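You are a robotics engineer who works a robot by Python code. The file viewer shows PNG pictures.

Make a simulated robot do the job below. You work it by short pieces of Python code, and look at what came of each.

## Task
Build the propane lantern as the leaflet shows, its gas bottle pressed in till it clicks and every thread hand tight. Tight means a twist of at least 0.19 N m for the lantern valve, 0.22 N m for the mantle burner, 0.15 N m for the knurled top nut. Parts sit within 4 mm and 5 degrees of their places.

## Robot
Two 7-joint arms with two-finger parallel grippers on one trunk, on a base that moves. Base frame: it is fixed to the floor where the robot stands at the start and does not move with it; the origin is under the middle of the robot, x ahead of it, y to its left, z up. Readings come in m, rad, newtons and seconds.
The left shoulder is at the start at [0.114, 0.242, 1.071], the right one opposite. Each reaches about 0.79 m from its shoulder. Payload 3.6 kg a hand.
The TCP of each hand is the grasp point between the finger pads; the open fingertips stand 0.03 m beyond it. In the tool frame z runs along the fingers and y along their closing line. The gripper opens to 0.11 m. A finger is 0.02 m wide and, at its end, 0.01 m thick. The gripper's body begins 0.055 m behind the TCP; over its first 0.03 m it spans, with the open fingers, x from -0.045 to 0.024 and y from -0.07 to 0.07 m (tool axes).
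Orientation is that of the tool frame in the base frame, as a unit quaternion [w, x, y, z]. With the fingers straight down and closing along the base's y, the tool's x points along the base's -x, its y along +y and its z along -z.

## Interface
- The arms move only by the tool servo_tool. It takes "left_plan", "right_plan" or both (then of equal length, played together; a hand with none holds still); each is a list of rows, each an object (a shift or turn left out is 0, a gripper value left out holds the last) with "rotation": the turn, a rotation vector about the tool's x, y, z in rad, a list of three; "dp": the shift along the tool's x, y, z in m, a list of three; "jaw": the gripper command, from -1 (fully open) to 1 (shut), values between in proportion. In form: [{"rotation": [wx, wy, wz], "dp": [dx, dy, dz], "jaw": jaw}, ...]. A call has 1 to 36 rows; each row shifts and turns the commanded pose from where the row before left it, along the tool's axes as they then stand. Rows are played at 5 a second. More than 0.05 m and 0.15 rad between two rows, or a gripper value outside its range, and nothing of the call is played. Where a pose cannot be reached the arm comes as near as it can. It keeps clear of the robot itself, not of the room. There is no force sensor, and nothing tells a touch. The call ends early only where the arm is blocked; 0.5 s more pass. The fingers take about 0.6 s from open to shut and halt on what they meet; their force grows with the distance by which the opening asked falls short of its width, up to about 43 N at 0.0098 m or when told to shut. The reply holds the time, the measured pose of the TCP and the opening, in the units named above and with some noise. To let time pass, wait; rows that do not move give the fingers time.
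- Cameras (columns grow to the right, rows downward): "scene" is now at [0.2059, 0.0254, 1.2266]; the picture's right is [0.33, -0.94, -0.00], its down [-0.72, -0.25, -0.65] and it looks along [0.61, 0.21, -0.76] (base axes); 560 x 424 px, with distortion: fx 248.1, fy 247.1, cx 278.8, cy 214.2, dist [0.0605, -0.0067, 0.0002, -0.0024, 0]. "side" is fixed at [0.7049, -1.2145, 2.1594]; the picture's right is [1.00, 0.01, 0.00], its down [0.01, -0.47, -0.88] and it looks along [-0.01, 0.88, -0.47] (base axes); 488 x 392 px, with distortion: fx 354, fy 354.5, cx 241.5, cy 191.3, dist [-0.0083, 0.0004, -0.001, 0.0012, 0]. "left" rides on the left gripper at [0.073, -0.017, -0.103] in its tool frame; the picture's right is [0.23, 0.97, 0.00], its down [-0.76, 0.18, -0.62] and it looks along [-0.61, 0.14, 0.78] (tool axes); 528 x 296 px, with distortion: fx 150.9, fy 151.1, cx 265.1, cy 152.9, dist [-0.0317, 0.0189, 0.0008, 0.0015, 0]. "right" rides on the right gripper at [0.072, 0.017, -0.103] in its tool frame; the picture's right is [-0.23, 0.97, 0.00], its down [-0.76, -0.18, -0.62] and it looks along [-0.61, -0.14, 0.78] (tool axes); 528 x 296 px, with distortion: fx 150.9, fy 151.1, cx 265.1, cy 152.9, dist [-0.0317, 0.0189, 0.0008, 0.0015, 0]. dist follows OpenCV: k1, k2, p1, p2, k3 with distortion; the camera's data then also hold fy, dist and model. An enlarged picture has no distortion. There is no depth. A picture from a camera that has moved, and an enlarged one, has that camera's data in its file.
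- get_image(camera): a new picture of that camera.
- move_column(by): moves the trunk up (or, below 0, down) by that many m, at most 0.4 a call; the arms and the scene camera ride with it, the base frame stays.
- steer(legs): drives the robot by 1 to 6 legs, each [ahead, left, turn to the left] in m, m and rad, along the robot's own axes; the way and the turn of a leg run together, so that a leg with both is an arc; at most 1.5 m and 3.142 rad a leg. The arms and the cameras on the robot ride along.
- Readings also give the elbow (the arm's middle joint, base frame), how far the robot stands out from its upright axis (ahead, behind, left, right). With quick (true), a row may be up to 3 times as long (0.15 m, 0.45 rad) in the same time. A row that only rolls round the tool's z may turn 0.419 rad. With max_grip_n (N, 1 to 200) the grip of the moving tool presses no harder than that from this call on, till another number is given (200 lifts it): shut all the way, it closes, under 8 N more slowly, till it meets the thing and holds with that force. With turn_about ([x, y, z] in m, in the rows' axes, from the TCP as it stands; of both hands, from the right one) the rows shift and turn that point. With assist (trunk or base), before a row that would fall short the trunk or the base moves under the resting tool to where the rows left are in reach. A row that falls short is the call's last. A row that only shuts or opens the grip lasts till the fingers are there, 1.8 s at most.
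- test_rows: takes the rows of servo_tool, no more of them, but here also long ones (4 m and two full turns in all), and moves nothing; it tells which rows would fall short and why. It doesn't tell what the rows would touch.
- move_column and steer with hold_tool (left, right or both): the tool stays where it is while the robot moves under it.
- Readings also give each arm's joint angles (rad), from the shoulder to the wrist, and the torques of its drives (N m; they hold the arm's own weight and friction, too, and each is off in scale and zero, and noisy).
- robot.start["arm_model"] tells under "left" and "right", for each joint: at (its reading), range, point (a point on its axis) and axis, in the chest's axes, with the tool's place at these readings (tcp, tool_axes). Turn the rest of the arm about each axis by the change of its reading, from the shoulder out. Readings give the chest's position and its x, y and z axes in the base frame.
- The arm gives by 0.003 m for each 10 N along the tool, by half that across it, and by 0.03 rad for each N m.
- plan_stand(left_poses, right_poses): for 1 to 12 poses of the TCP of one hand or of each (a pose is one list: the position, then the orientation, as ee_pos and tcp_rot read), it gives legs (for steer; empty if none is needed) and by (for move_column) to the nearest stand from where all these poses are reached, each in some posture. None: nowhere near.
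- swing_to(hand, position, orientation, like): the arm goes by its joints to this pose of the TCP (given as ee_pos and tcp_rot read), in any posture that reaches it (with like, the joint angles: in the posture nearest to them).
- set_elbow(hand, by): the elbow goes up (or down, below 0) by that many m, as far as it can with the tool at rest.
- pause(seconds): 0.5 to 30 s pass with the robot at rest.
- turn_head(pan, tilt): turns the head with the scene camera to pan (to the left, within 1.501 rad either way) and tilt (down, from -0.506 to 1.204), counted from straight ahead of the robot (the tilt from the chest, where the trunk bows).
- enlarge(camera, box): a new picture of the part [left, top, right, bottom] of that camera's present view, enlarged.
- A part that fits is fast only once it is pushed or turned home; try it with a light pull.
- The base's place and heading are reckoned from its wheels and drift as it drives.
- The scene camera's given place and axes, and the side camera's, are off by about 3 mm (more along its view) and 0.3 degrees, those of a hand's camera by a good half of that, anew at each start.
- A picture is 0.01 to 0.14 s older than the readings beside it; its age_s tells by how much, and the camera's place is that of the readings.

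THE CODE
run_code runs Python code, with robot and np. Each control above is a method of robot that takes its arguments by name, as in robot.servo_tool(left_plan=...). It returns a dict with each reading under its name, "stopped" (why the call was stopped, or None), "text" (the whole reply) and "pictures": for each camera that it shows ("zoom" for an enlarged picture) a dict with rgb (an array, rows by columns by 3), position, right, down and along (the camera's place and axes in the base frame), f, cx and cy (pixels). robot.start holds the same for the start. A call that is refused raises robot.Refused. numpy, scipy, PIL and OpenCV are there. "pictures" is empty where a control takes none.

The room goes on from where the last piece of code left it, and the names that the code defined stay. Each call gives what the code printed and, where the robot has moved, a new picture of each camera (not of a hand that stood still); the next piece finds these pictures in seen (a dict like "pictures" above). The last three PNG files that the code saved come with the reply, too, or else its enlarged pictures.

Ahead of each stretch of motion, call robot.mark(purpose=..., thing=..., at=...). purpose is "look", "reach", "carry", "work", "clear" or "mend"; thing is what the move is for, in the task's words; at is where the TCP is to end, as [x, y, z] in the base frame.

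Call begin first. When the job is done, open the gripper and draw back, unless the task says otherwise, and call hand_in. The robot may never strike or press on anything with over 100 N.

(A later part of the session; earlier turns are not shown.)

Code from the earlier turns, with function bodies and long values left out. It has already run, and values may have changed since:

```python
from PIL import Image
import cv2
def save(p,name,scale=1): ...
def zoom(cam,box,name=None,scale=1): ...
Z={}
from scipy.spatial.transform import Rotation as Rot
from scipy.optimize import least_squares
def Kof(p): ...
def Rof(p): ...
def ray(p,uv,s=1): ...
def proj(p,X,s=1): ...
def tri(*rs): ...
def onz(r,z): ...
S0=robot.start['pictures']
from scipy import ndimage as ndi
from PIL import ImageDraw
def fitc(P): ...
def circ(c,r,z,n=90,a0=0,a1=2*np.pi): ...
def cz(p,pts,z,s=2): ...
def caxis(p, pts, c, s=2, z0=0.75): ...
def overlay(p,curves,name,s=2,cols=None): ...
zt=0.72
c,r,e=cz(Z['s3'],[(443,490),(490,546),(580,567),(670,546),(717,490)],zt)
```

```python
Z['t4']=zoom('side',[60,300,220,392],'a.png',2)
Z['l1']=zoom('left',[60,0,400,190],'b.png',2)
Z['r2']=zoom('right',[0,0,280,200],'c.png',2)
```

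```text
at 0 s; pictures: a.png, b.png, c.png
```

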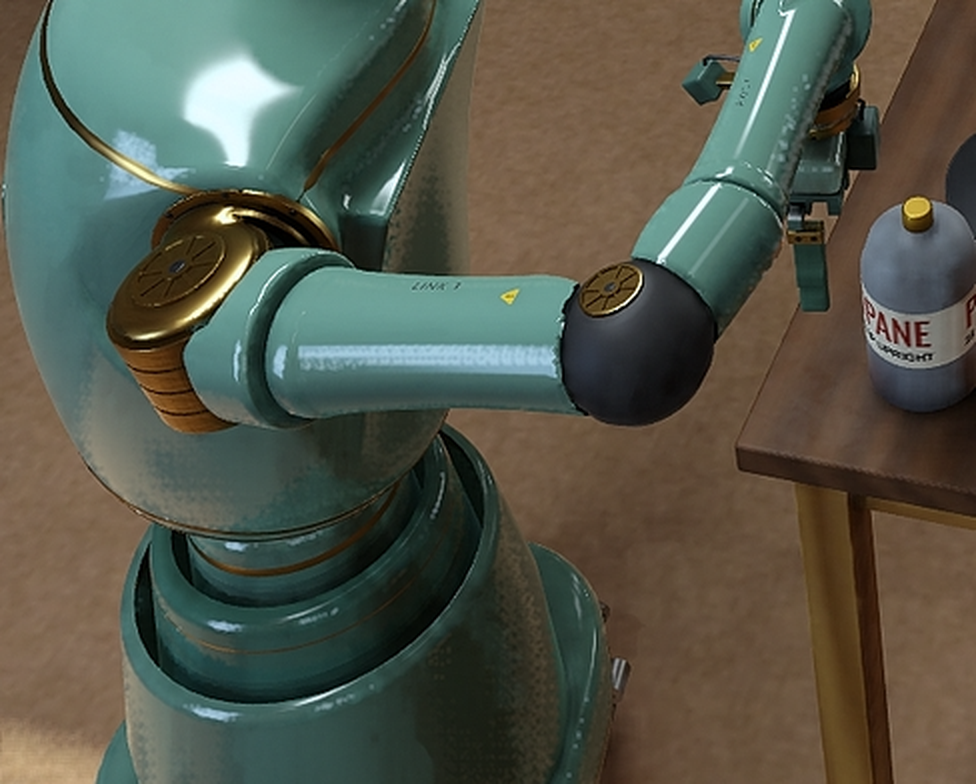

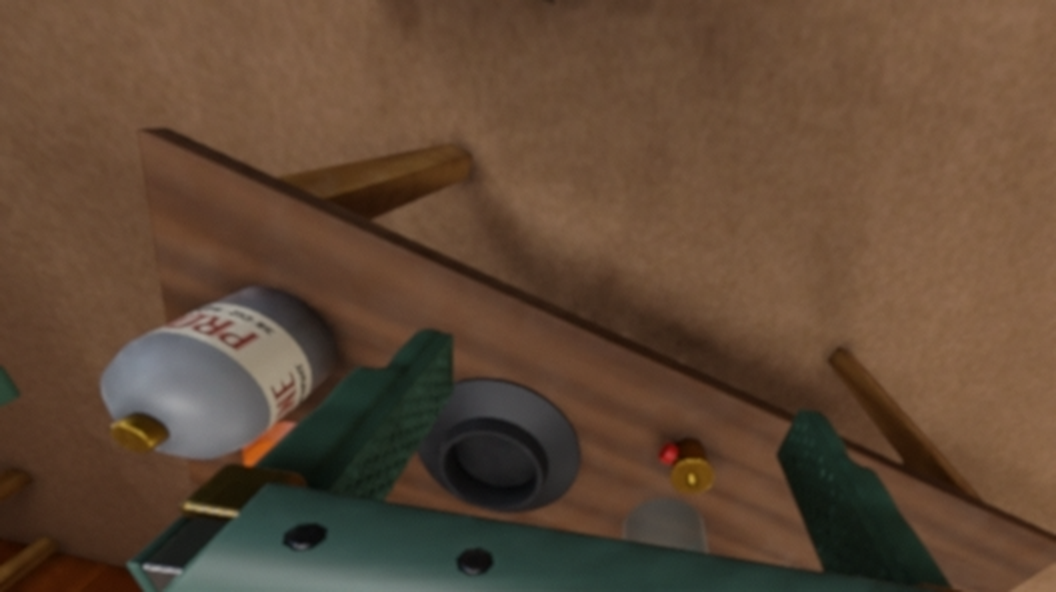

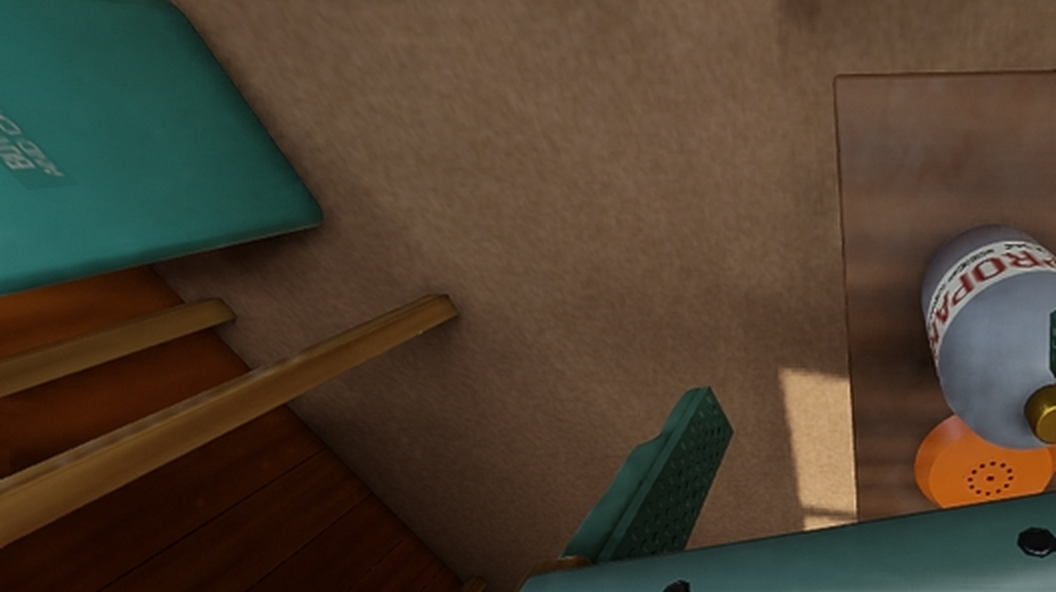

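```python
for q,z in [((612,690),.2),((540,545),.25),((580,572),.25),((605,640),.25),((628,665),.1),((100,775),.25)]: print(q,onz(ray(Z['t4'],q,2),z))
print('leg',onz(ray(Z['l1'],(468,160),2),0), onz(ray(S0['scene'],(304,361)),0), onz(ray(Z['r2'],(450,305),2),0), onz(ray(Z['r2'],(322,218),2),0))
AM=robot.start['arm_model']
def rv(v): return Rot.from_rotvec(v).as_matrix()
def q2R(q): return Rot.from_quat([q[1],q[2],q[3],q[0]]).as_matrix()
def R2q(R): q=Rot.from_matrix(R).as_quat(); return [float(q[3]),float(q[0]),float(q[1]),float(q[2])]
def rod(a,t):
    K=np.array([[0,-a[2],a[1]],[a[2],0,-a[0]],[-a[1],a[0],0]]); return np.eye(3)+np.sin(t)*K+(1-np.cos(t))*K@K
ARM={}
for h in AM:
    m=AM[h]; ax=np.array(m['axis']); ax/=np.linalg.norm(ax,axis=1)[:,None]
    u,_,vt=np.linalg.svd(np.array(m['tool_axes']).T)
    ARM[h]=dict(at=np.array(m['at']),rg=np.array(m['range']),pt=np.array(m['point']),ax=ax,tcp=np.array(m['tcp']),R=u@vt)
def fk(h,q,ch):
    m=ARM[h]; R=ch[1].copy(); t=ch[0].copy(); P=[];A=[]
    for i in range(7):
        P.append(R@m['pt'][i]+t); A.append(R@m['ax'][i])
        Ri=rod(m['ax'][i],q[i]-m['at'][i]); t=t+R@(m['pt'][i]-Ri@m['pt'][i]); R=R@Ri
    return R@m['tcp']+t,R@m['R'],np.array(P),np.array(A)
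def chest_of(r): return np.array(r['chest position']),np.array(r['chest axes']).T
def chest(x,y,hd,bow=0.267,lift=0):
    R=rv([0,0,hd])@rv([0,bow,0]); return np.array([x,y,0.7365+lift])+R@np.array([0,0,0.357]),R
def ik(h,p,R,ch,q0,it=80,mar=0.06):
    m=ARM[h]; q=np.array(q0,float); lo=m['rg'][:,0]+mar; hi=m['rg'][:,1]-mar
    for k in range(it):
        pp,RR,P,A=fk(h,q,ch)
        e=np.r_[p-pp,0.2*Rot.from_matrix(R@RR.T).as_rotvec()]
        if np.linalg.norm(e)<2e-4: break
        J=np.r_[np.cross(A,pp-P).T,0.2*A.T]
        dq=J.T@np.linalg.solve(J@J.T+1e-4*np.eye(6),e)
        fr=~(((q<=lo)&(dq<0))|((q>=hi)&(dq>0)))
        if not fr.all():
            J=J*fr; dq=J.T@np.linalg.solve(J@J.T+1e-4*np.eye(6),e)
        q=np.clip(q+dq*min(1,0.3/(abs(dq).max()+1e-9)),lo,hi)
    return q,np.linalg.norm(e)
ch=chest_of(robot.start)
for h in ARM: print(fk(h,robot.start[h+'_joint angles'],ch)[:3])
T0=np.array([0.396,-0.037]); TA=np.arctan2(-0.2115,0.978); U=np.array([np.cos(TA),np.sin(TA),0]); V=np.array([-np.sin(TA),np.cos(TA),0]); UP=np.array([0,0,1.])
def TB(u,v,z): return np.r_[T0,0]+u*U+v*V+z*UP
def BT(p): d=np.array(p)-np.r_[T0,0]; return np.array([d@U,d@V,d[2]])
def Rdown(yaw): return rv([0,0,yaw])@np.diag([-1.,1,-1])
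def Rside(az,pitch):
    # fingers toward azimuth az, pitched down by pitch, camera on top, closing level
    z=np.array([np.cos(az)*np.cos(pitch),np.sin(az)*np.cos(pitch),-np.sin(pitch)])
    y=np.array([np.sin(az),-np.cos(az),0]); return np.c_[np.cross(y,z),y,z]
print(np.degrees(TA),Rside(0,0))
```

```text
(612, 690) [0.208  0.1046 0.2   ]
(540, 545) [0.1138 0.2266 0.25  ]
(580, 572) [0.1615 0.1963 0.25  ]
(605, 640) [0.2027 0.1225 0.25  ]
(628, 665) [0.1933 0.1996 0.1   ]
(100, 775) [-0.2306 -0.0169  0.25  ]
leg [0.45   0.0102 0.    ] [ 0.4473 -0.0053  0.    ] [ 0.5447 -1.1131  0.    ] [ 0.3216 -1.2299  0.    ]
(array([0.3598, 0.3408, 1.0533]), array([[-1.    , -0.0014,  0.0022],
       [-0.0014,  1.    ,  0.0009],
       [-0.0022,  0.0009, -1.    ]]), array([[0.113 , 0.1734, 1.0717],
       [0.113 , 0.2415, 1.0717],
       [0.101 , 0.3081, 1.1364],
       [0.1016, 0.4623, 1.2938],
       [0.1939, 0.4339, 1.2912],
       [0.3593, 0.3407, 1.2433],
       [0.3595, 0.3408, 1.1883]]))
(array([ 0.4721, -0.0362,  0.9616]), array([[-1.    ,  0.0018, -0.0016],
       [ 0.0018,  1.    , -0.0007],
       [ 0.0016, -0.0008, -1.    ]]), array([[ 0.113 , -0.1739,  1.0718],
       [ 0.113 , -0.2419,  1.0718],
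       [ 0.1986, -0.2731,  1.093 ],
       [ 0.4082, -0.3182,  1.144 ],
       [ 0.4479, -0.2304,  1.151 ],
       [ 0.4724, -0.0361,  1.1515],
       [ 0.4724, -0.036 ,  1.0965]]))
-12.202737687442687 [[ 0.  0.  1.]
 [ 0. -1.  0.]
 [ 1.  0. -0.]]
at 0 s; pictures: none, as the robot has not moved
```

```python
def stand(u,v,h,bow=0.267,lift=0):
    p=TB(u,v,0); return chest(p[0],p[1],TA+np.radians(h),bow,lift)
def wd(hand,p,R,ch):
    s=ch[0]+ch[1]@ARM[hand]['pt'][1]; return np.linalg.norm(p-0.19*R[:,2]-s)
D=Rdown(0)
keys={'Rbot':('right',TB(.123,.107,.83),Rside(TA+1.3,.2)),'Rlan':('right',TB(.17,.33,.835),Rside(TA+1.2,.2)),
'Lval':('left',TB(.078,.53,.76),D),'Llan':('left',TB(.17,.33,.97),D),'Rtray':('right',TB(.41,.113,.755),D),'Rbur':('right',TB(.425,.245,.85),D),
'Rnut':('right',TB(.506,.268,.755),D),'Rtop':('right',TB(.17,.33,1.12),D),'Lhold':('left',TB(.17,.33,.83),Rside(TA-.8,.2)),'Lglo':('left',TB(.2,.51,.84),D),
'Lgtop':('left',TB(.12,.33,1.21),D),'Rcap':('right',TB(.15,-.03,.71),Rside(TA+1.3,-.3)),'Rcap2':('right',TB(.15,.27,1.05),Rside(TA+1.2,-.3))}
print('          ',' '.join('%6s'%k for k in keys))
for st in [(-.26,.25,0),(-.26,.25,20),(-.26,.25,30),(-.26,.25,40),(-.24,.28,30),(-.24,.25,40),(-.26,.2,30),(-.26,.25,20,.45),(-.26,.25,30,.4),(-.26,.25,30,0,.1)]:
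    ch=stand(*st); print(st,' '.join('%6.3f'%wd(*k,ch) for k in keys.values()))
for h in ARM:
    q=ARM[h]['at'].copy(); 
    for e in [0.035,0.2,0.4,0.6,1,2.5]:
        q[3]=e; P=fk(h,q,ch)[2]; print(h,e,round(np.linalg.norm(P[5]-P[1]),3),end='; ')
nutp=TB(.506,.268,.755)
print()
print(robot.plan_stand(left_poses=[list(map(float,keys[k][1]))+R2q(keys[k][2]) for k in ['Lval','Llan','Lglo','Lgtop']],right_poses=[list(map(float,keys[k][1]))+R2q(keys[k][2]) for k in ['Rbot','Rtray','Rnut','Rtop']]))
```

```text
Rbot   Rlan   Lval   Llan  Rtray   Rbur   Rnut   Rtop  Lhold   Lglo  Lgtop   Rcap  Rcap2
(-0.26, 0.25, 0)  0.311  0.352  0.259  0.367  0.581  0.620  0.714  0.511  0.279  0.350  0.453  0.531  0.261
(-0.26, 0.25, 20)  0.284  0.281  0.338  0.456  0.500  0.530  0.626  0.432  0.348  0.439  0.519  0.525  0.178
(-0.26, 0.25, 30)  0.289  0.253  0.381  0.497  0.469  0.490  0.587  0.394  0.386  0.485  0.552  0.535  0.148
(-0.26, 0.25, 40)  0.307  0.234  0.425  0.537  0.447  0.457  0.555  0.359  0.424  0.530  0.584  0.553  0.134
(-0.24, 0.28, 30)  0.301  0.236  0.363  0.492  0.450  0.463  0.560  0.367  0.375  0.466  0.549  0.548  0.134
(-0.24, 0.25, 40)  0.301  0.224  0.406  0.518  0.428  0.438  0.536  0.349  0.407  0.511  0.568  0.549  0.119
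(-0.26, 0.2, 30)  0.263  0.269  0.386  0.481  0.473  0.508  0.604  0.426  0.382  0.487  0.537  0.509  0.157
(-0.26, 0.25, 20, 0.45)  0.252  0.222  0.276  0.423  0.439  0.470  0.563  0.407  0.293  0.382  0.508  0.499  0.114
(-0.26, 0.25, 30, 0.4)  0.278  0.213  0.340  0.476  0.428  0.447  0.542  0.375  0.349  0.447  0.544  0.525  0.108
(-0.26, 0.25, 30, 0, 0.1)  0.396  0.402  0.506  0.552  0.588  0.599  0.708  0.421  0.516  0.587  0.545  0.634  0.288
left 0.035 0.601; left 0.2 0.603; left 0.4 0.6; left 0.6 0.59; left 1 0.555; left 2.5 0.246; right 0.035 0.601; right 0.2 0.603; right 0.4 0.6; right 0.6 0.59; right 1 0.555; right 2.5 0.245; 
{'stopped': None, 'text': 'legs: [[0.3, 0.3, 0.0], [0.0, 0.0, 0.262]]\nby: 0.1', 'legs': [[0.3, 0.3, 0.0], [0.0, 0.0, 0.262]], 'by': 0.1, 'pictures': {}}
at 0 s; pictures: scene, side
```

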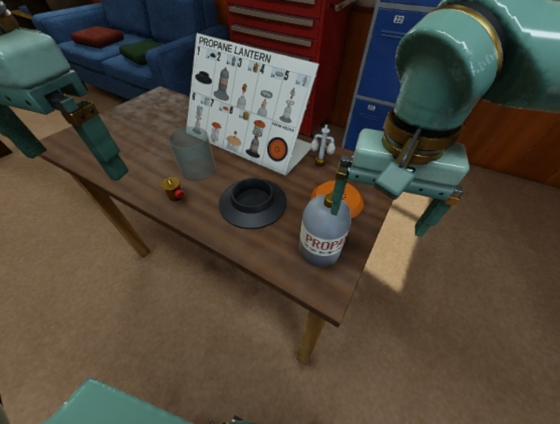

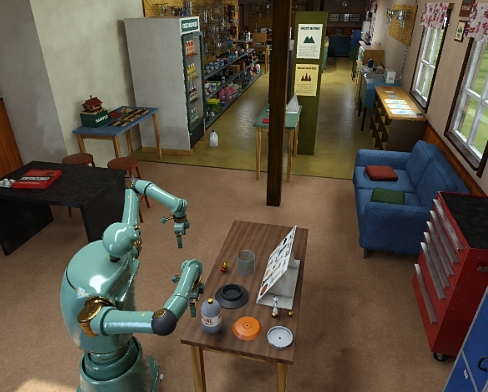

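```python
Z['l2']=zoom('left',[190,115,300,177],'a.png',2)
Z['l3']=zoom('left',[85,85,195,152],'b.png',2)
Z['r3']=zoom('right',[345,60,528,163],'c.png',2)
```

```text
at 0 s; pictures: a.png, b.png, c.png
```

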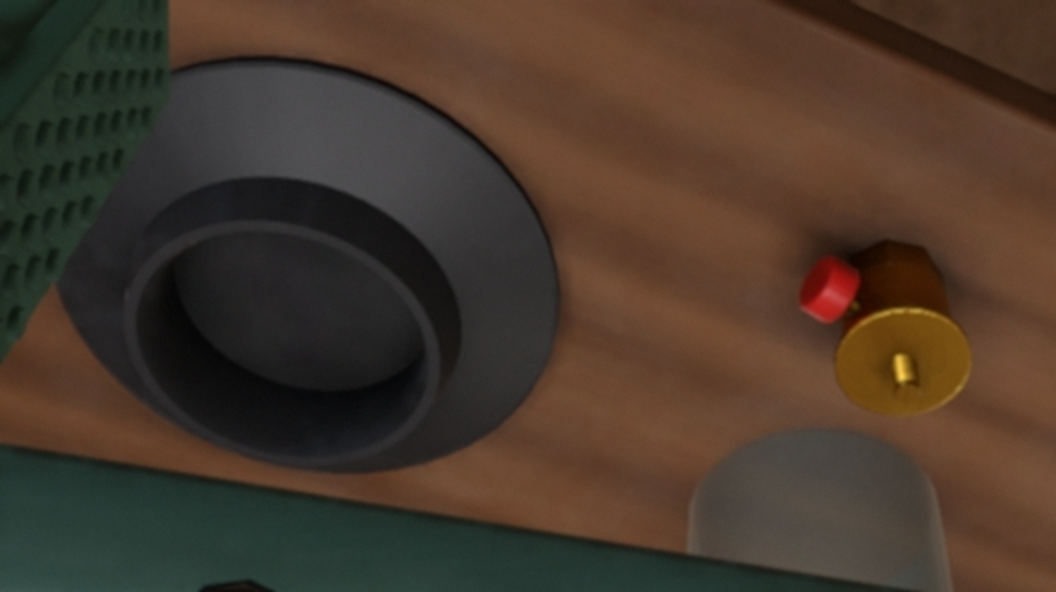

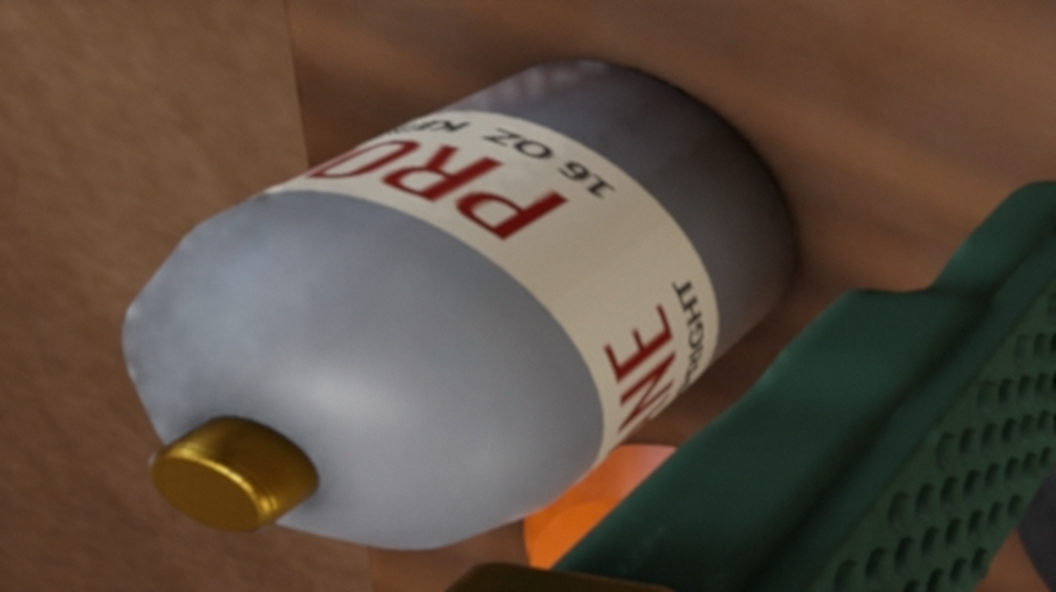

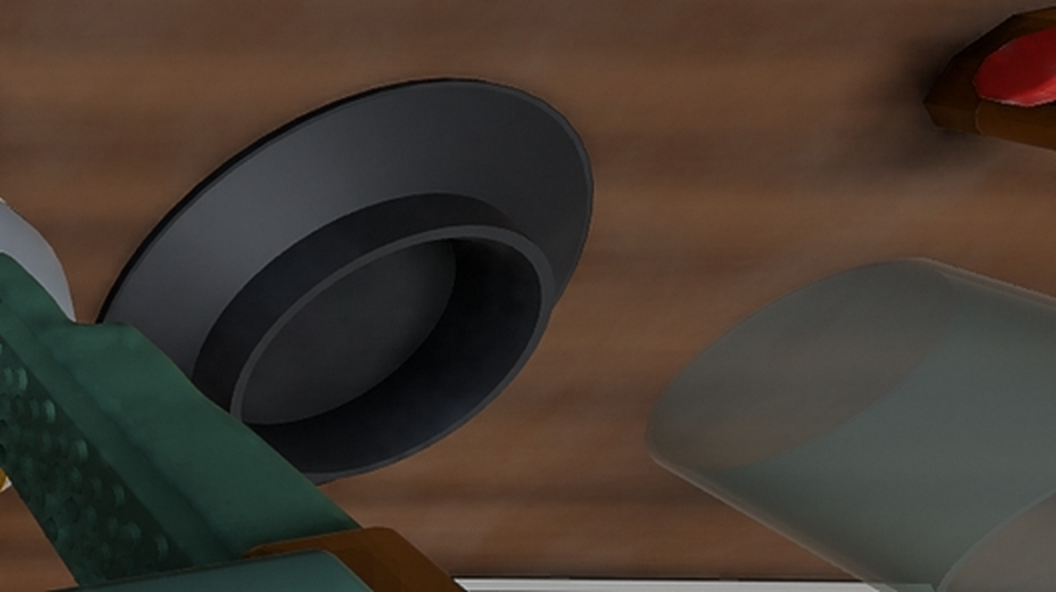

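```python
CAL={c:np.zeros(6) for c in ['scene','side','left','right']}
SIG={'scene':np.r_[.002,.002,.004,[.0035]*3],'side':np.r_[.002,.002,.004,[.0035]*3],'left':np.r_[.0012,.0012,.0022,[.002]*3],'right':np.r_[.0012,.0012,.0022,[.002]*3]}
for k in Z: Z[k]['cam']={'s':'side','t':'side','c':'scene','l':'left','r':'right'}[k[0]]
for k in S0: S0[k]['cam']=k
def cor(p,c=None):
    c=CAL[p['cam']] if c is None else c
    R=Rof(p); R2=rv(c[3:]).T@R; q=dict(p); q['position']=np.array(p['position'])+R.T@c[:3]
    q['right'],q['down'],q['along']=R2; return q
OBS=[]  # (name, picture, pixel at 2x, sigma px)
def ob(n,k,uv,sg=1.5): OBS.append(('p',n,Z[k],np.array(uv,float),sg))
def oc(n,k,uvs,sg=1.5):
    for uv in uvs: OBS.append(('c',n,Z[k],np.array(uv,float),sg))
ob('lc','c1',(921,126),3);ob('lc','s1',(895,299),3)
ob('vt','c3',(358,553));ob('vt','s3',(246,350));ob('vt','l2',(906,383),2)
ob('knob','c3',(462,695),2);ob('knob','s3',(206,472),2)
ob('bt','c4',(524,139));ob('bt','s2',(654,22))
ob('bf','c4',(518,187));ob('bf','s2',(653,51))
ob('neck','c2',(585,189),3);ob('neck','s1',(298,260));ob('neck','r1',(566,394),2);ob('neck','l3',(206,490),2)
ob('ch','s1',(777,591));ob('ch','r1',(456,482),1)
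oc('brim','c1',[(273,340),(768,310),(530,155),(510,502),(350,462),(690,448)])
oc('brim','s1',[(446,143),(706,143),(576,52),(576,236)])
oc('brim','l2',[(124,312),(441,363),(250,220),(315,465)],2)
oc('brim','r3',[(470,225),(554,292),(231,412),(326,276),(340,476)],2)
oc('vf','c3',[(288,607),(462,577),(400,536),(355,652)])
oc('vf','s3',[(184,381),(310,381),(247,341),(247,421)])
oc('vf','l2',[(835,360),(971,362),(900,308),(905,415)],2)
oc('grim','c3',[(356,180),(724,145),(580,63),(495,266),(410,247),(650,228)])
oc('grim','s3',[(439,247),(722,247),(580,157),(580,337)])
ob('tc','t1',(160,614),2);ob('tc','l1',(141,131),2);ob('tc','r2',(834,77),2)
X0={'lc':[.768,.2,.72],'vt':[.584,.466,.78],'knob':[.57,.433,.75],'bt':[.862,.113,.855],'bf':[.862,.113,.84],'neck':[.54,.04,.9],'ch':[.72,.03,.74],'tc':[.396,-.037,.72],
'brim':[.63,.25,.76,.055],'vf':[.584,.466,.767,.024],'grim':[.71,.47,.83,.054]}
def nray(p,uv): 
    o,v=ray(p,uv,2); return Rof(p)@v
def BA(OBS,X0,verbose=True):
    names=list(X0); idx={}; x=[np.concatenate([CAL[c] for c in CAL])]; n=24
    for k in names: idx[k]=slice(n,n+len(X0[k])); n+=len(X0[k]); x.append(X0[k])
    x=np.concatenate(x); cams=list(CAL)
    pre=[(t,nm,cams.index(p['cam']),np.array(p['position']),Rof(p),nray(p,uv),np.hypot(sg/(2*p['f']),3e-4)) for t,nm,p,uv,sg in OBS]
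    def f(x):
        res=[x[6*i:6*i+6]/SIG[c] for i,c in enumerate(cams)]; Rs=[rv(x[6*i+3:6*i+6]) for i in range(4)]
        for t,nm,i,pos,R,d,sg in pre:
            o=pos+R.T@x[6*i:6*i+3]; v=R.T@Rs[i]@d; X=x[idx[nm]]
            if t=='p':
                w=X-o; res.append(np.cross(w/np.linalg.norm(w),v)/sg)
            else:
                s=(X[2]-o[2])/v[2]; P=o+s*v; e=P[:2]-X[:2]; nn=np.r_[e/np.linalg.norm(e),0]; tg=np.cross(UP,nn); m=np.cross(tg,v); m/=np.linalg.norm(m)
                res.append([(np.linalg.norm(e)-X[3])*abs(m@nn)/s/sg])
        return np.concatenate(res)
    s=least_squares(f,x,loss='soft_l1',f_scale=2,x_scale=1e-3); sd=np.sqrt(np.diag(np.linalg.inv(s.jac.T@s.jac)))
    for i,c in enumerate(cams): CAL[c]=s.x[6*i:6*i+6].copy()
    if verbose:
        print('rms',np.sqrt(np.mean(s.fun[24:]**2)),'max',abs(s.fun[24:]).max())
        for i,c in enumerate(cams): print(c,CAL[c],sd[6*i:6*i+6])
        for k in names: print(k,s.x[idx[k]],sd[idx[k]])
    return {k:s.x[idx[k]].copy() for k in names}
X=BA(OBS,X0)
```

```text
rms 0.4338920852065138 max 2.1460330535746683
scene [ 0.001   0.0009 -0.0032 -0.0004  0.0002 -0.0017] [0.0015 0.0014 0.0022 0.0021 0.0025 0.002 ]
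side [-0.0005  0.0001  0.002  -0.0022 -0.0042  0.0003] [0.0019 0.0019 0.0038 0.0012 0.0015 0.0024]
left [ 0.0007  0.0011 -0.0009 -0.0007  0.0009  0.0002] [0.0011 0.001  0.0017 0.0018 0.0019 0.0016]
right [-0.0004 -0.0003  0.0024 -0.0004 -0.0011  0.0004] [0.001  0.001  0.002  0.0019 0.0019 0.0018]
lc [0.7606 0.195  0.7251] [0.0025 0.0017 0.0028]
vt [0.5749 0.4556 0.7878] [0.0021 0.002  0.0028]
knob [0.5614 0.4242 0.7554] [0.0021 0.0023 0.0031]
bt [0.8542 0.1087 0.8571] [0.0022 0.0015 0.0022]
bf [0.8543 0.1084 0.8415] [0.0022 0.0015 0.0022]
neck [0.5338 0.0379 0.9022] [0.0016 0.0011 0.0018]
ch [0.7115 0.0273 0.7436] [0.002  0.0013 0.0023]
tc [ 0.3875 -0.0389  0.7167] [0.0018 0.0017 0.0034]
brim [0.6267 0.2453 0.7638 0.0547] [0.0019 0.0012 0.0023 0.0003]
vf [0.5756 0.4561 0.7729 0.0239] [0.0021 0.0019 0.0028 0.0003]
grim [0.7033 0.4623 0.8349 0.0535] [0.0023 0.0019 0.0025 0.0003]
at 0 s; pictures: none, as the robot has not moved
```

```python
def sil(p,uv,c,s=2):
    # closest approach of a ray to a vertical axis: radius (signed), height
    o,v=ray(cor(p),uv,s); w=np.array(c[:2])-o[:2]; t=(w@v[:2])/(v[:2]@v[:2]); P=o+t*v
    n=np.array([v[1],-v[0]]);n/=np.linalg.norm(n); return np.round([(P[:2]-c[:2])@n,P[2]],4)
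def near(p,uv,c,r,s=2,far=False):
    o,v=ray(cor(p),uv,s); w=o[:2]-np.array(c[:2]); a=v[:2]@v[:2]; b=w@v[:2]; d=b*b-a*(w@w-r*r)
    t=(-b+(1 if far else -1)*np.sqrt(max(d,0)))/a; return np.round(o+t*v,4)
nk=X['neck']
print('bottle c2',[sil(Z['c2'],q,nk) for q in [(324,610),(335,500),(350,380),(359,315),(412,222),(529,235),(758,375),(730,480),(660,690)]])
print('bottle s1',[sil(Z['s1'],q,nk) for q in [(175,380),(191,590),(432,360),(441,590),(200,305),(408,295),(265,285),(332,285)]])
print('bottle l3',[sil(Z['l3'],q,nk) for q in [(530,70),(400,130),(270,192),(190,232),(128,310),(780,305),(600,462),(520,522),(440,545)]])
print('bottom',near(Z['c2'],(480,772),nk,.048),near(Z['s1'],(320,697),nk,.048),'neck foot',near(Z['c2'],(575,276),nk,.012),near(Z['s1'],(300,315),nk,.012))
vt=X['vf']
Z['c5']=zoom('scene',[155,170,195,210],'a.png',2);Z['c5']['cam']='scene'
Z['c6']=zoom('scene',[295,118,350,172],'b.png',2);Z['c6']['cam']='scene'
Z['s4']=zoom('side',[255,285,305,325],'c.png',2);Z['s4']['cam']='side'
```

```text
bottle c2 [array([-0.0462,  0.7227]), array([-0.0467,  0.7765]), array([-0.0464,  0.8274]), array([-0.046 ,  0.8521]), array([-0.0366,  0.8848]), array([-0.0103,  0.8847]), array([0.0467, 0.8622]), array([0.0487, 0.8235]), array([0.0501, 0.7266])]
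bottle s1 [array([-0.0482,  0.8492]), array([-0.0483,  0.7381]), array([0.0478, 0.8471]), array([0.0476, 0.7246]), array([-0.0369,  0.8852]), array([0.0399, 0.8807]), array([-0.0126,  0.8912]), array([0.012 , 0.8881])]
bottle l3 [array([0.0465, 0.726 ]), array([0.0468, 0.7826]), array([0.0466, 0.8288]), array([0.0462, 0.8534]), array([0.038 , 0.8792]), array([-0.0488,  0.7215]), array([-0.0482,  0.8273]), array([-0.0462,  0.8604]), array([-0.0382,  0.8797])]
bottom [0.4866 0.0291 0.7282] [ 0.5389 -0.0098  0.7265] neck foot [0.522  0.0358 0.8871] [0.535  0.026  0.8866]
at 0 s; pictures: a.png, b.png, c.png
```

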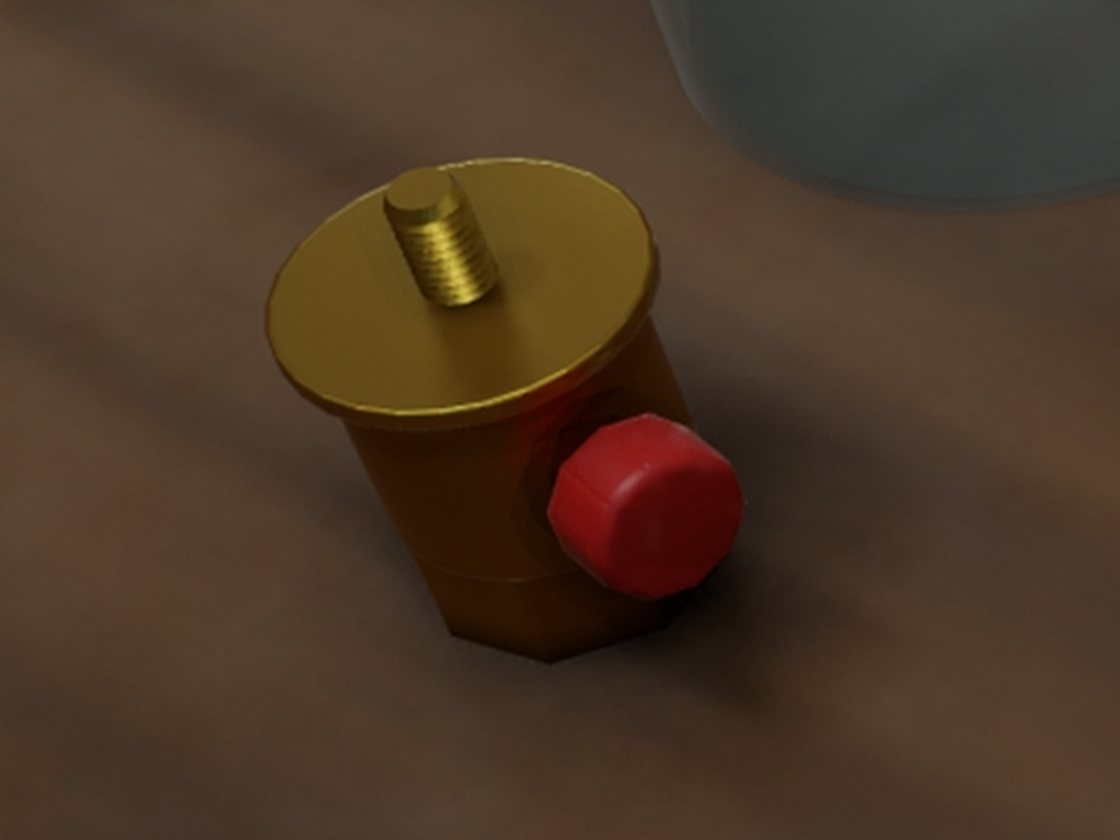

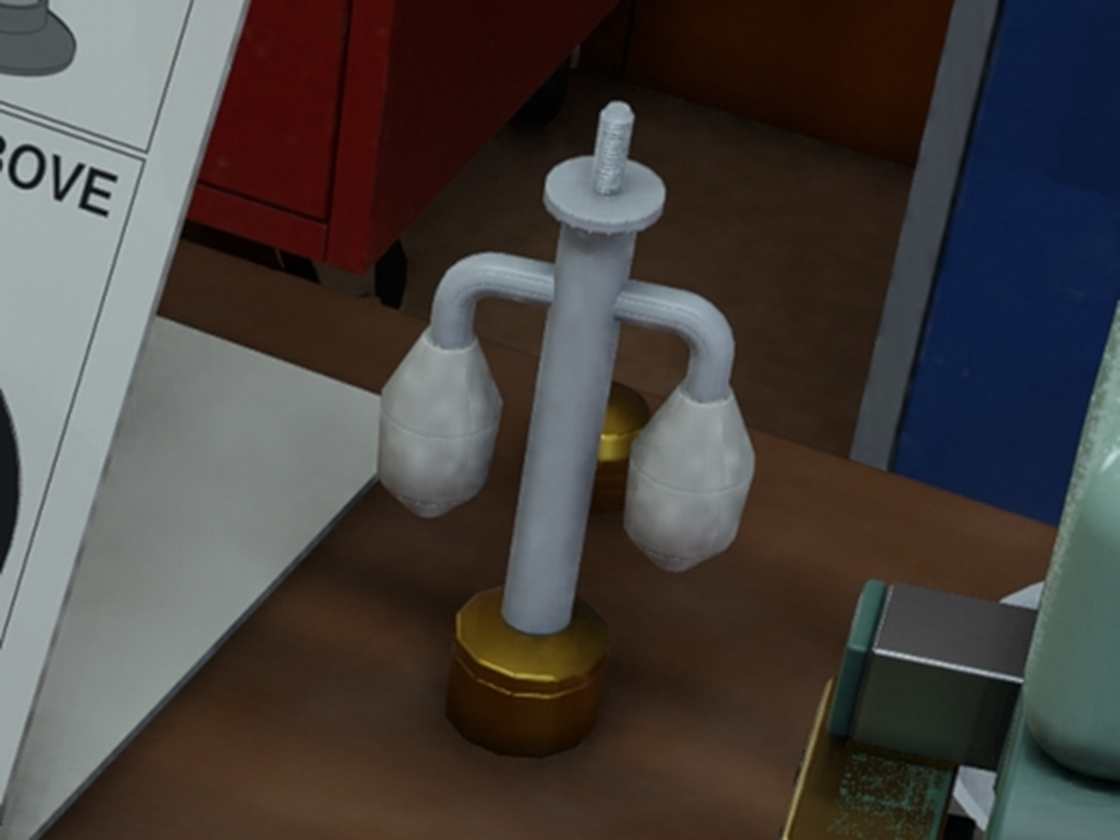

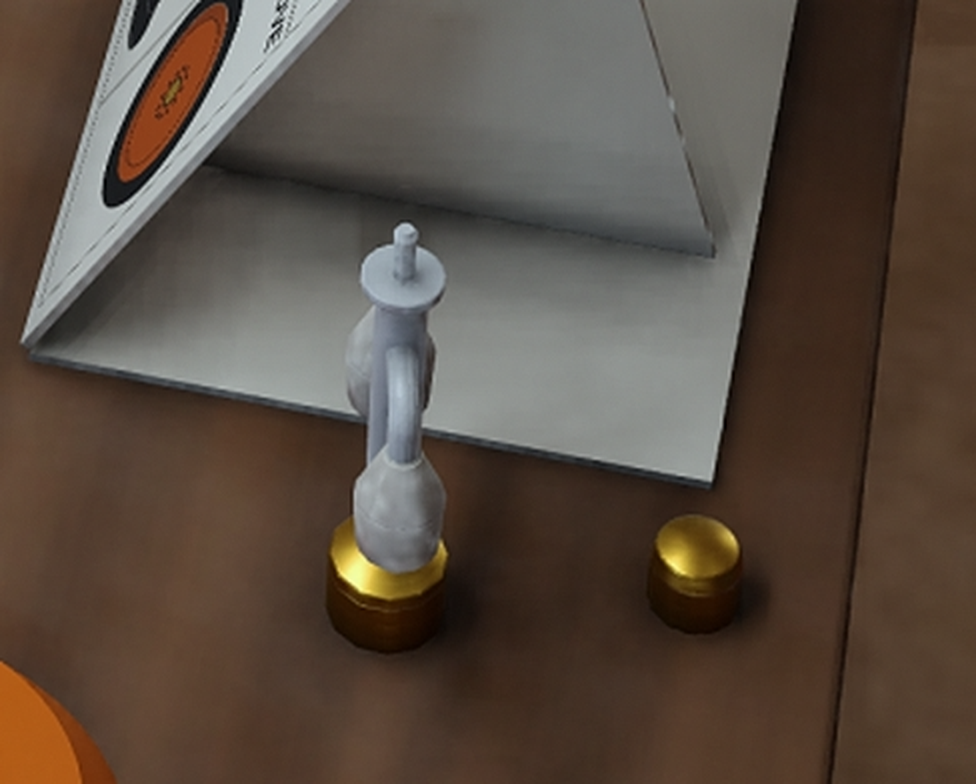

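```python
from scipy.spatial.transform import Slerp
from scipy.interpolate import CubicSpline, PchipInterpolator
ZT=0.7225
ST={'r':robot.start}
CMD={h:[np.array(robot.start[h+'_ee_pos']),q2R(robot.start[h+'_tcp_rot'])] for h in ARM}
def meas(h): r=ST['r']; return np.array(r[h+'_ee_pos']),q2R(r[h+'_tcp_rot'])
def jaw(w): return float(np.clip(1-2*w/0.11,-1,1))
def ang(A,B): return np.linalg.norm(Rot.from_matrix(A.T@B).as_rotvec())
def path(h,wps,v=0.04,w=0.14,blend=0.3,start=None,ease=True,n=None):
    # wps: list of (pos,R or None, opening or None, [speed factor]); returns list of (pos,R,opening)
    p0,R0=start[:2] if start else CMD[h]; w0=start[2] if start else WID[h]
    P=[np.array(p0)];Rs=[R0];W=[w0];T=[0]
    for x in wps:
        p=P[-1] if x[0] is None else np.array(x[0],float); R=Rs[-1] if len(x)<2 or x[1] is None else x[1]; ww=W[-1] if len(x)<3 or x[2] is None else x[2]
        k=x[3] if len(x)>3 else 1
        T.append(T[-1]+max(np.linalg.norm(p-P[-1])/v/k,ang(Rs[-1],R)/w/k,0.3)); P.append(p);Rs.append(R);W.append(ww)
    T=np.array(T); tt=np.linspace(0,T[-1],600); dt=tt[1]
    PP=np.array([np.interp(tt,T,c) for c in np.array(P).T]).T; Q=Slerp(T,Rot.from_matrix(Rs))(tt).as_quat()
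    for i in range(1,len(Q)):
        if Q[i]@Q[i-1]<0: Q[i]*=-1
    k=int(min(blend*np.diff(T).min()*2,2.0)/dt)
    if k>0 and len(wps)>1:
        def sm(A):
            E=np.r_[2*A[0]-A[k:0:-1],A,2*A[-1]-A[-2:-k-2:-1]]; return ndi.uniform_filter1d(E,2*k+1,axis=0)[k:-k]
        PP=sm(PP);Q=sm(Q)
    N=n or int(np.ceil(T[-1]))+(2 if ease and T[-1]>1.5 else 0)
    sp=np.ones(N)
    if ease and N>=4: sp[[0,-1]]=0.35; sp[[1,-2]]=0.75
    s=np.cumsum(sp)/sp.sum()*T[-1]
    out=[]
    for t in s:
        q=np.array([np.interp(t,tt,c) for c in Q.T]); out.append((np.array([np.interp(t,tt,c) for c in PP.T]),Rot.from_quat(q).as_matrix(),float(np.interp(t,T,W))))
    return out
WID={'left':0.11,'right':0.11}
def rows(h,pl,start=None):
    p,R=start or CMD[h]; out=[]
    for pp,RR,w in pl:
        out.append({'rotation':[float(a) for a in Rot.from_matrix(R.T@RR).as_rotvec()],'dp':[float(a) for a in R.T@(pp-p)],'jaw':jaw(w)}); p,R=pp,RR
    return out
def report(r):
    for h in ARM:
        p,R=meas(h); print(h,'pos',p,'err mm',np.round((p-CMD[h][0])*1e3,1),'rot err',np.round(Rot.from_matrix(R@CMD[h][1].T).as_rotvec(),3),'w',r[h+'_gripper_width'],'\n   q',r[h+'_joint angles'],'tau',r[h+'_joint torques'],'elbow',r[h+'_elbow'])
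    print('t',r['time'],'stopped',r['stopped'],'chest',r['chest position'],'base',r['robot x, y, heading'])
def go(left=None,right=None,quiet=False,**kw):
    pl={k:list(v) for k,v in (('left',left),('right',right)) if v}; N=max(len(v) for v in pl.values())
    for h in pl: pl[h]+=[pl[h][-1]]*(N-len(pl[h]))
    for i in range(0,N,36):
        r=robot.servo_tool(**{h+'_plan':rows(h,pl[h][i:i+36]) for h in pl},**kw); ST['r']=r
        for h in pl: e=pl[h][i:i+36][-1]; CMD[h]=[e[0].copy(),e[1].copy()]; WID[h]=e[2]
        if r['stopped']: print('STOPPED',r['text']); break
    if not quiet: report(r)
    return r
def test(left=None,right=None):
    pl={k:list(v)[:36] for k,v in (('left',left),('right',right)) if v}; N=max(len(v) for v in pl.values())
    for h in pl: pl[h]+=[pl[h][-1]]*(N-len(pl[h]))
    print(N,'rows:',robot.test_rows(**{h+'_plan':rows(h,pl[h]) for h in pl})['text'])
def mark(p,t,at): robot.mark(purpose=p,thing=t,at=[float(a) for a in at])
def boxpts(x,y,z,d=0.008):
    g=[np.linspace(a,b,max(2,int(np.ceil((b-a)/d))+1)) for a,b in (x,y,z)]; G=np.array(np.meshgrid(*g)).reshape(3,-1).T
    on=np.zeros(len(G),bool)
    for i,(a,b) in enumerate((x,y,z)): on|=np.isclose(G[:,i],a)|np.isclose(G[:,i],b)
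    return G[on]
def gpts(h,w):
    F=np.r_[boxpts((-.01,.01),(w/2,w/2+.01),(.005,.03),.004),boxpts((-.01,.01),(w/2,w/2+.018),(-.055,.005),.005)]
    cy=.017 if h=='right' else -.017
    return {'fing':np.r_[F,F*[1,-1,1]],'body':np.r_[boxpts((-.045,.024),(-.07,.07),(-.085,-.055)),boxpts((-.048,.04),(-.055,.055),(-.14,-.085))],'cam':boxpts((.058,.105),(cy-.025,cy+.025),(-.14,-.092))}
def cyl(c,r,z0,z1):
    def f(P):
        a=np.linalg.norm(P[:,:2]-np.array(c[:2]),axis=1)-r; b=np.maximum(z0-P[:,2],P[:,2]-z1)
        return np.hypot(np.maximum(a,0),np.maximum(b,0))+np.minimum(np.maximum(a,b),0)
    return f
def obox(c,R,hs):
    def f(P):
        d=abs((P-c)@R)-hs; return np.linalg.norm(np.maximum(d,0),axis=1)+np.minimum(d.max(1),0)
    return f
T0=X['tc'][:2].copy()
RT=np.c_[U,V,UP]
OB={'table':obox(TB(.273,.55,ZT-.015),RT,np.array([.273,.55,.015])),'leg':obox(TB(.055,.055,.35),RT,np.array([.025,.025,.35])),'apron':obox(TB(.273,.55,.66),RT,np.array([.235,.51,.04])),
'bottle':cyl(nk,.048,ZT,.885),'neck':cyl(nk,.012,ZT,.903),'base':cyl(X['brim'],.06,ZT,.764),'brim':cyl(X['brim'],.094,ZT,.735),'valve':cyl(X['vf'],.024,ZT,.788),'globe':cyl(X['grim'],.054,ZT,.835),
'cap':cyl(X['ch'],.0735,ZT,.744),'burner':cyl(X['bt'],.04,ZT,.857),'tray':cyl([.871,-.028],.062,ZT,.741)}
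lc=BT(X['lc']); d=np.array([.152,.265]); L=np.linalg.norm(d); d/=L
OB['leaflet']=obox(TB(lc[0]+d[0]*L/2,lc[1]+.212,ZT+d[1]*L/2),np.c_[d[0]*U+d[1]*UP,V,np.cross(d[0]*U+d[1]*UP,V)],np.array([L/2,.214,.004]))
OB['leafback']=obox(TB(lc[0]+.13,lc[1]+.212,ZT+.06),RT,np.array([.045,.145,.06]))
def check(h,pl,skip=(),ch=None,q0=None,thr=0.03,show=True):
    ch=ch or chest_of(ST['r']); q=np.array(ST['r'][h+'_joint angles'] if q0 is None else q0); best={}; em=0; Qs=[]
    for i,(p,R,w) in enumerate(pl):
        q,e=ik(h,p,R,ch,q); em=max(em,e); Qs.append(q); P=fk(h,q,ch)[2]
        parts={k:(G@R.T+p,0) for k,G in gpts(h,w).items()}
        parts['fore']=(np.linspace(P[3],P[5],12),.052); parts['upper']=(np.linspace(P[1],P[3],12),.056)
        for k,(G,rad) in parts.items():
            for o,f in OB.items():
                if o in skip: continue
                dd=f(G).min()-rad
                if dd<best.get((k,o),(thr,))[0]: best[(k,o)]=(round(float(dd),4),i)
    if show: print(h,len(pl),'rows; ik err',round(em,4),'q end',np.round(q,2),'elbow',P[3],'\n  near:',best)
    return Qs
bot=np.array([0.5335,0.0368,0.836]); az=np.radians(42); Rb=Rside(az,np.radians(10))
pre=bot-0.10*Rb[:,2]
R0=CMD['right'][1]
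print(Rot.from_matrix(R0.T@Rb).as_rotvec())
Rm=Slerp([0,1],Rot.from_matrix([R0,Rb]))(0.65).as_matrix()
pl=path('right',[(pre+[-.02,-.035,.06],Rm),(pre,Rb)])
check('right',pl); test(right=pl)
lan=np.array([X['brim'][0],X['brim'][1],0.84]); Rl=Rside(np.radians(45),np.radians(10))
pl2=path('right',[(bot,Rb),(bot+[0,0,.06],),(lan+[0,0,.056],Rl),(lan,)],start=pl[-1])
check('right',pl+pl2,skip=['bottle','neck']);
```

```text
[-1.6147  0.6215  1.9228]
right 21 rows; ik err 0.0044 q end [-0.02 -0.21 -0.22  2.31 -2.8   1.11 -1.1 ] elbow [ 0.0545 -0.172   0.772 ] 
  near: {}
21 rows: every row is in reach
right 35 rows; ik err 0.0314 q end [ 0.98 -0.34 -0.81  0.95 -2.8   0.29 -0.17] elbow [ 0.3149 -0.1176  0.867 ] 
  near: {}
at 0 s; pictures: scene, side
```

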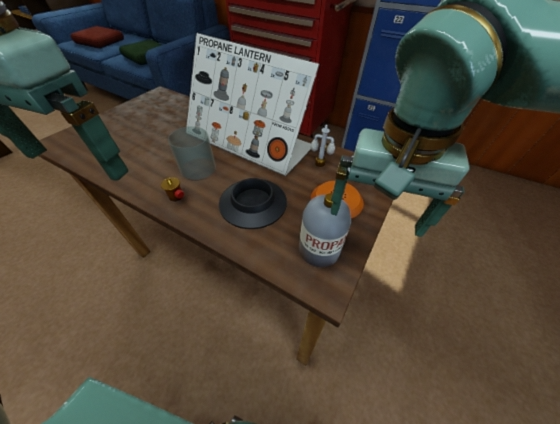

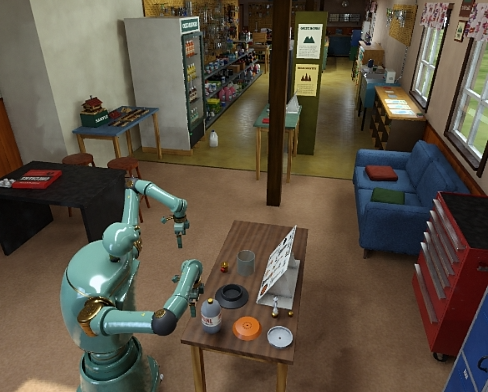

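```python
test(right=pl+pl2)
def sols(h,p,R,ch,n=60,seed=0):
    rng=np.random.default_rng(seed); m=ARM[h]; out=[]
    for i in range(n):
        q,e=ik(h,p,R,ch,rng.uniform(m['rg'][:,0],m['rg'][:,1])*0.8,it=60)
        if e<5e-4: out.append(np.r_[q,fk(h,q,ch)[2][3]])
    out=np.array(out); return out[np.argsort(out[:,-1])] if len(out) else out
ch=chest_of(ST['r'])
print(np.round(sols('right',lan,Rl,ch,30),2))
print(np.round(sols('right',bot,Rb,ch,20),2))
```

```text
35 rows: every row is in reach
[[ 1.   -0.34 -0.92  0.97 -0.04 -0.37 -2.51  0.32 -0.12  0.87]
 [ 1.09 -0.29 -1.1   0.97  2.78  0.4   0.78  0.34 -0.13  0.88]
 [ 1.1  -0.28 -1.13  0.97 -0.17 -0.4  -2.11  0.34 -0.13  0.89]
 [ 1.16 -0.26 -1.23  0.97 -0.21 -0.43 -1.93  0.35 -0.14  0.89]
 [ 1.32 -0.22 -1.51  0.97 -0.27 -0.5  -1.5   0.37 -0.14  0.93]
 [ 1.38 -0.22 -1.61  0.97 -0.27 -0.53 -1.36  0.38 -0.14  0.94]
 [ 1.44 -0.23 -1.72  0.97 -0.26 -0.56 -1.22  0.39 -0.14  0.95]
 [ 1.49 -0.24 -1.8   0.97 -0.25 -0.58 -1.11  0.39 -0.14  0.96]
 [ 1.72 -0.34 -2.22  0.97 -0.15 -0.69 -0.61  0.4  -0.12  1.02]]
[[ 0.3  -0.09 -0.45  1.98  0.62 -0.84  2.93  0.15 -0.2   0.76]
 [ 0.28 -0.13 -0.42  1.98  0.65 -0.86  2.87  0.14 -0.19  0.76]
 [ 0.45  0.14 -0.66  1.98  0.4  -0.72 -2.92  0.19 -0.27  0.77]
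 [ 0.2  -0.34 -0.28  1.98  0.76 -0.98  2.61  0.12 -0.13  0.78]
 [ 0.2  -0.34 -0.28  1.98  0.76 -0.98  2.61  0.12 -0.13  0.78]
 [ 0.2  -0.34 -0.27  1.98  0.76 -0.98  2.61  0.12 -0.13  0.78]
 [ 0.72  0.39 -1.01  1.98  0.06 -0.7  -2.25  0.26 -0.34  0.81]
 [ 0.79  0.42 -1.09  1.98  2.77  0.71  0.66  0.27 -0.35  0.82]
 [ 1.08  0.51 -1.42  1.98 -0.17 -0.81 -1.62  0.32 -0.37  0.88]
 [ 1.15  0.52 -1.5   1.98 -0.19 -0.84 -1.53  0.33 -0.37  0.89]
 [ 1.39  0.5  -1.78  1.98 -0.23 -0.96 -1.19  0.37 -0.37  0.94]]
at 0 s; pictures: scene, side
```

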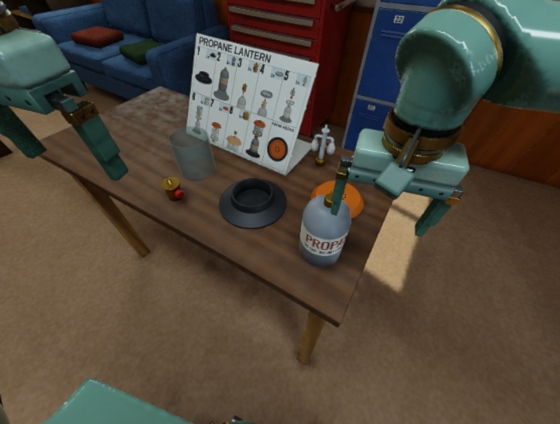

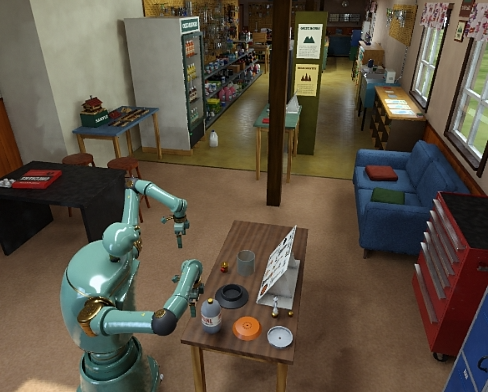

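```python
az=np.radians(46); Rb=Rside(az,np.radians(10)); pre=bot-0.10*Rb[:,2]
Rm=Slerp([0,1],Rot.from_matrix([R0,Rb]))(0.65).as_matrix()
pl=path('right',[(pre+[-.012,-.025,.06],Rm),(pre,Rb)])
check('right',pl)
mark('reach','gas bottle',bot)
r=go(right=pl); print(r['text'][-300:])
```

```text
right 21 rows; ik err 0.0002 q end [ 0.16  0.22 -0.42  2.3  -2.8   0.88 -0.57] elbow [ 0.1072 -0.2984  0.7636] 
  near: {}
left pos [0.3603 0.3421 1.0587] err mm [-1.4  1.5  1.8] rot err [0. 0. 0.] w 0.1099 
   q [0.452, 2.353, 0.07, 2.231, 2.829, -1.581, 0.979] tau [4.89, 8.12, 4.06, -4.81, 0.04, 0.09, -0.12] elbow [0.1011, 0.4612, 1.2945]
right pos [ 0.4633 -0.0338  0.8528] err mm [-1.8  0.2 -0.6] rot err [ 0.    -0.004 -0.002] w 0.1099 
   q [0.194, 0.326, -0.496, 2.304, -2.861, 0.784, -0.386] tau [4.25, 1.13, 1.98, 6.68, 0.34, -0.72, -0.02] elbow [0.1161, -0.3284, 0.77]
t 5.4 stopped None chest [0.094, -0.0001, 1.0809] base [0.0038, -0.0008, -0.002]
047, -2.618]
trunk travel left (down, up): [-0.19, 0.573]
robot x, y, heading: [0.0038, -0.0008, -0.002]
stands out: [0.531, 0.27, 0.539, 0.398]
chest position: [0.094, -0.0001, 1.0809]
chest axes: [[0.9646, 0.0, -0.2637], [0.0, 1.0, -0.0001], [0.2637, 0.0001, 0.9646]]
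head pan, tilt: [0.333, 0.867]
at 5 s; pictures: scene, right, side
```

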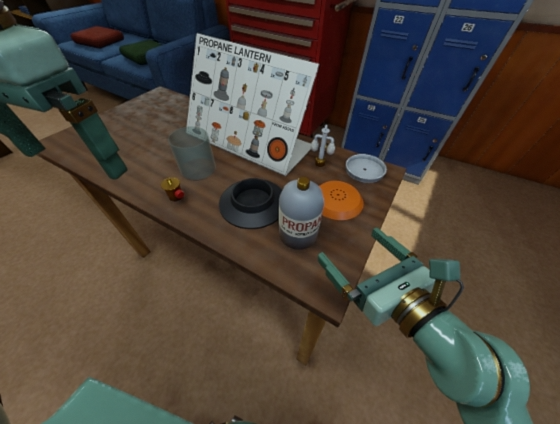

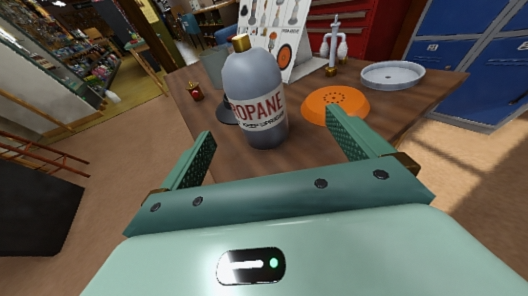

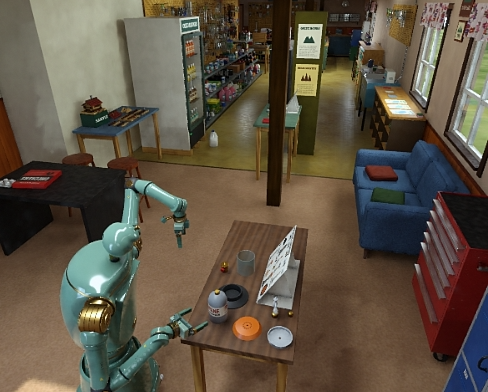

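```python
print(r['text'])
def zm(key,cam,box,name=None,s=2):
    z=zoom(cam,box,name,s); z['cam']=cam; Z[key]=z; return z
zm('c7','scene',[215,165,365,260],'a.png')
zm('s5','side',[190,275,265,340],'b.png')
zm('r4','right',[180,10,440,156],'c.png')
for i,(p,R,w) in enumerate(pl): print(i,p,R[:,2],R[:,1])
```

```text
time: 5.4
left_ee_pos: [0.3603, 0.3421, 1.0587]
left_tcp_rot: [0.0, 0.0, 1.0, 0.0]
left_gripper_width: 0.1099
left_joint angles: [0.452, 2.353, 0.07, 2.231, 2.829, -1.581, 0.979]
left_joint torques: [4.89, 8.12, 4.06, -4.81, 0.04, 0.09, -0.12]
left_elbow: [0.1011, 0.4612, 1.2945]
right_ee_pos: [0.4633, -0.0338, 0.8528]
right_tcp_rot: [-0.25, 0.704, 0.299, 0.593]
right_gripper_width: 0.1099
right_joint angles: [0.194, 0.326, -0.496, 2.304, -2.861, 0.784, -0.386]
right_joint torques: [4.25, 1.13, 1.98, 6.68, 0.34, -0.72, -0.02]
right_elbow: [0.1161, -0.3284, 0.77]
right joints allow a turn about the tool's z of: [1.047, -2.618]
trunk travel left (down, up): [-0.19, 0.573]
robot x, y, heading: [0.0038, -0.0008, -0.002]
stands out: [0.531, 0.27, 0.539, 0.398]
chest position: [0.094, -0.0001, 1.0809]
chest axes: [[0.9646, 0.0, -0.2637], [0.0, 1.0, -0.0001], [0.2637, 0.0001, 0.9646]]
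head pan, tilt: [0.333, 0.867]
0 [ 0.4752 -0.0364  0.9636] [-0.0117  0.0268 -0.9996] [0.0342 0.9991 0.0264]
1 [ 0.4738 -0.0378  0.9604] [-0.0334  0.0898 -0.9954] [0.1086 0.9904 0.0857]
2 [ 0.472  -0.0396  0.9563] [-0.0547  0.1753 -0.983 ] [0.2084 0.9648 0.1604]
3 [ 0.4702 -0.0415  0.9522] [-0.0672  0.261  -0.963 ] [0.3075 0.9236 0.2289]
4 [ 0.4683 -0.0434  0.948 ] [-0.0705  0.3456 -0.9357] [0.404  0.8676 0.29  ]
5 [ 0.4665 -0.0452  0.9439] [-0.0646  0.4276 -0.9017] [0.4963 0.7976 0.3427]
6 [ 0.4647 -0.0471  0.9398] [-0.0496  0.5054 -0.8614] [0.5829 0.715  0.386 ]
7 [ 0.4629 -0.049   0.9356] [-0.0257  0.5779 -0.8157] [0.6621 0.6212 0.4192]
8 [ 0.4611 -0.0508  0.9315] [ 0.0065  0.6437 -0.7653] [0.7327 0.5177 0.4417]
9 [ 0.4592 -0.0527  0.9273] [ 0.0466  0.7016 -0.711 ] [0.7934 0.4064 0.4531]
10 [ 0.4574 -0.0546  0.9232] [ 0.0939  0.7507 -0.6539] [0.8431 0.2893 0.4532]
11 [ 0.4558 -0.0561  0.9188] [ 0.1476  0.7901 -0.5949] [0.881  0.1683 0.4421]
12 [ 0.4551 -0.0563  0.9132] [ 0.2066  0.8192 -0.5351] [0.9064 0.0456 0.4199]
13 [ 0.4552 -0.0552  0.9065] [ 0.27    0.8373 -0.4754] [ 0.9189 -0.0766  0.3869]
14 [ 0.4561 -0.0528  0.8988] [ 0.3367  0.8443 -0.417 ] [ 0.9183 -0.1964  0.3439]
15 [ 0.4578 -0.0493  0.89  ] [ 0.4055  0.8399 -0.3608] [ 0.9045 -0.3115  0.2914]
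16 [ 0.4596 -0.0456  0.881 ] [ 0.4752  0.8243 -0.3078] [ 0.8778 -0.42    0.2305]
17 [ 0.4613 -0.0419  0.8721] [ 0.5446  0.7977 -0.259 ] [ 0.8387 -0.52    0.1622]
18 [ 0.4631 -0.0381  0.8632] [ 0.6126  0.7606 -0.2152] [ 0.7878 -0.6097  0.0876]
19 [ 0.4645 -0.0353  0.8565] [ 0.6618  0.7262 -0.186 ] [ 0.7424 -0.6693  0.0284]
20 [ 0.4651 -0.034   0.8534] [ 0.6841  0.7084 -0.1736] [ 0.7193 -0.6947  0.    ]
at 5 s; pictures: a.png, b.png, c.png
```

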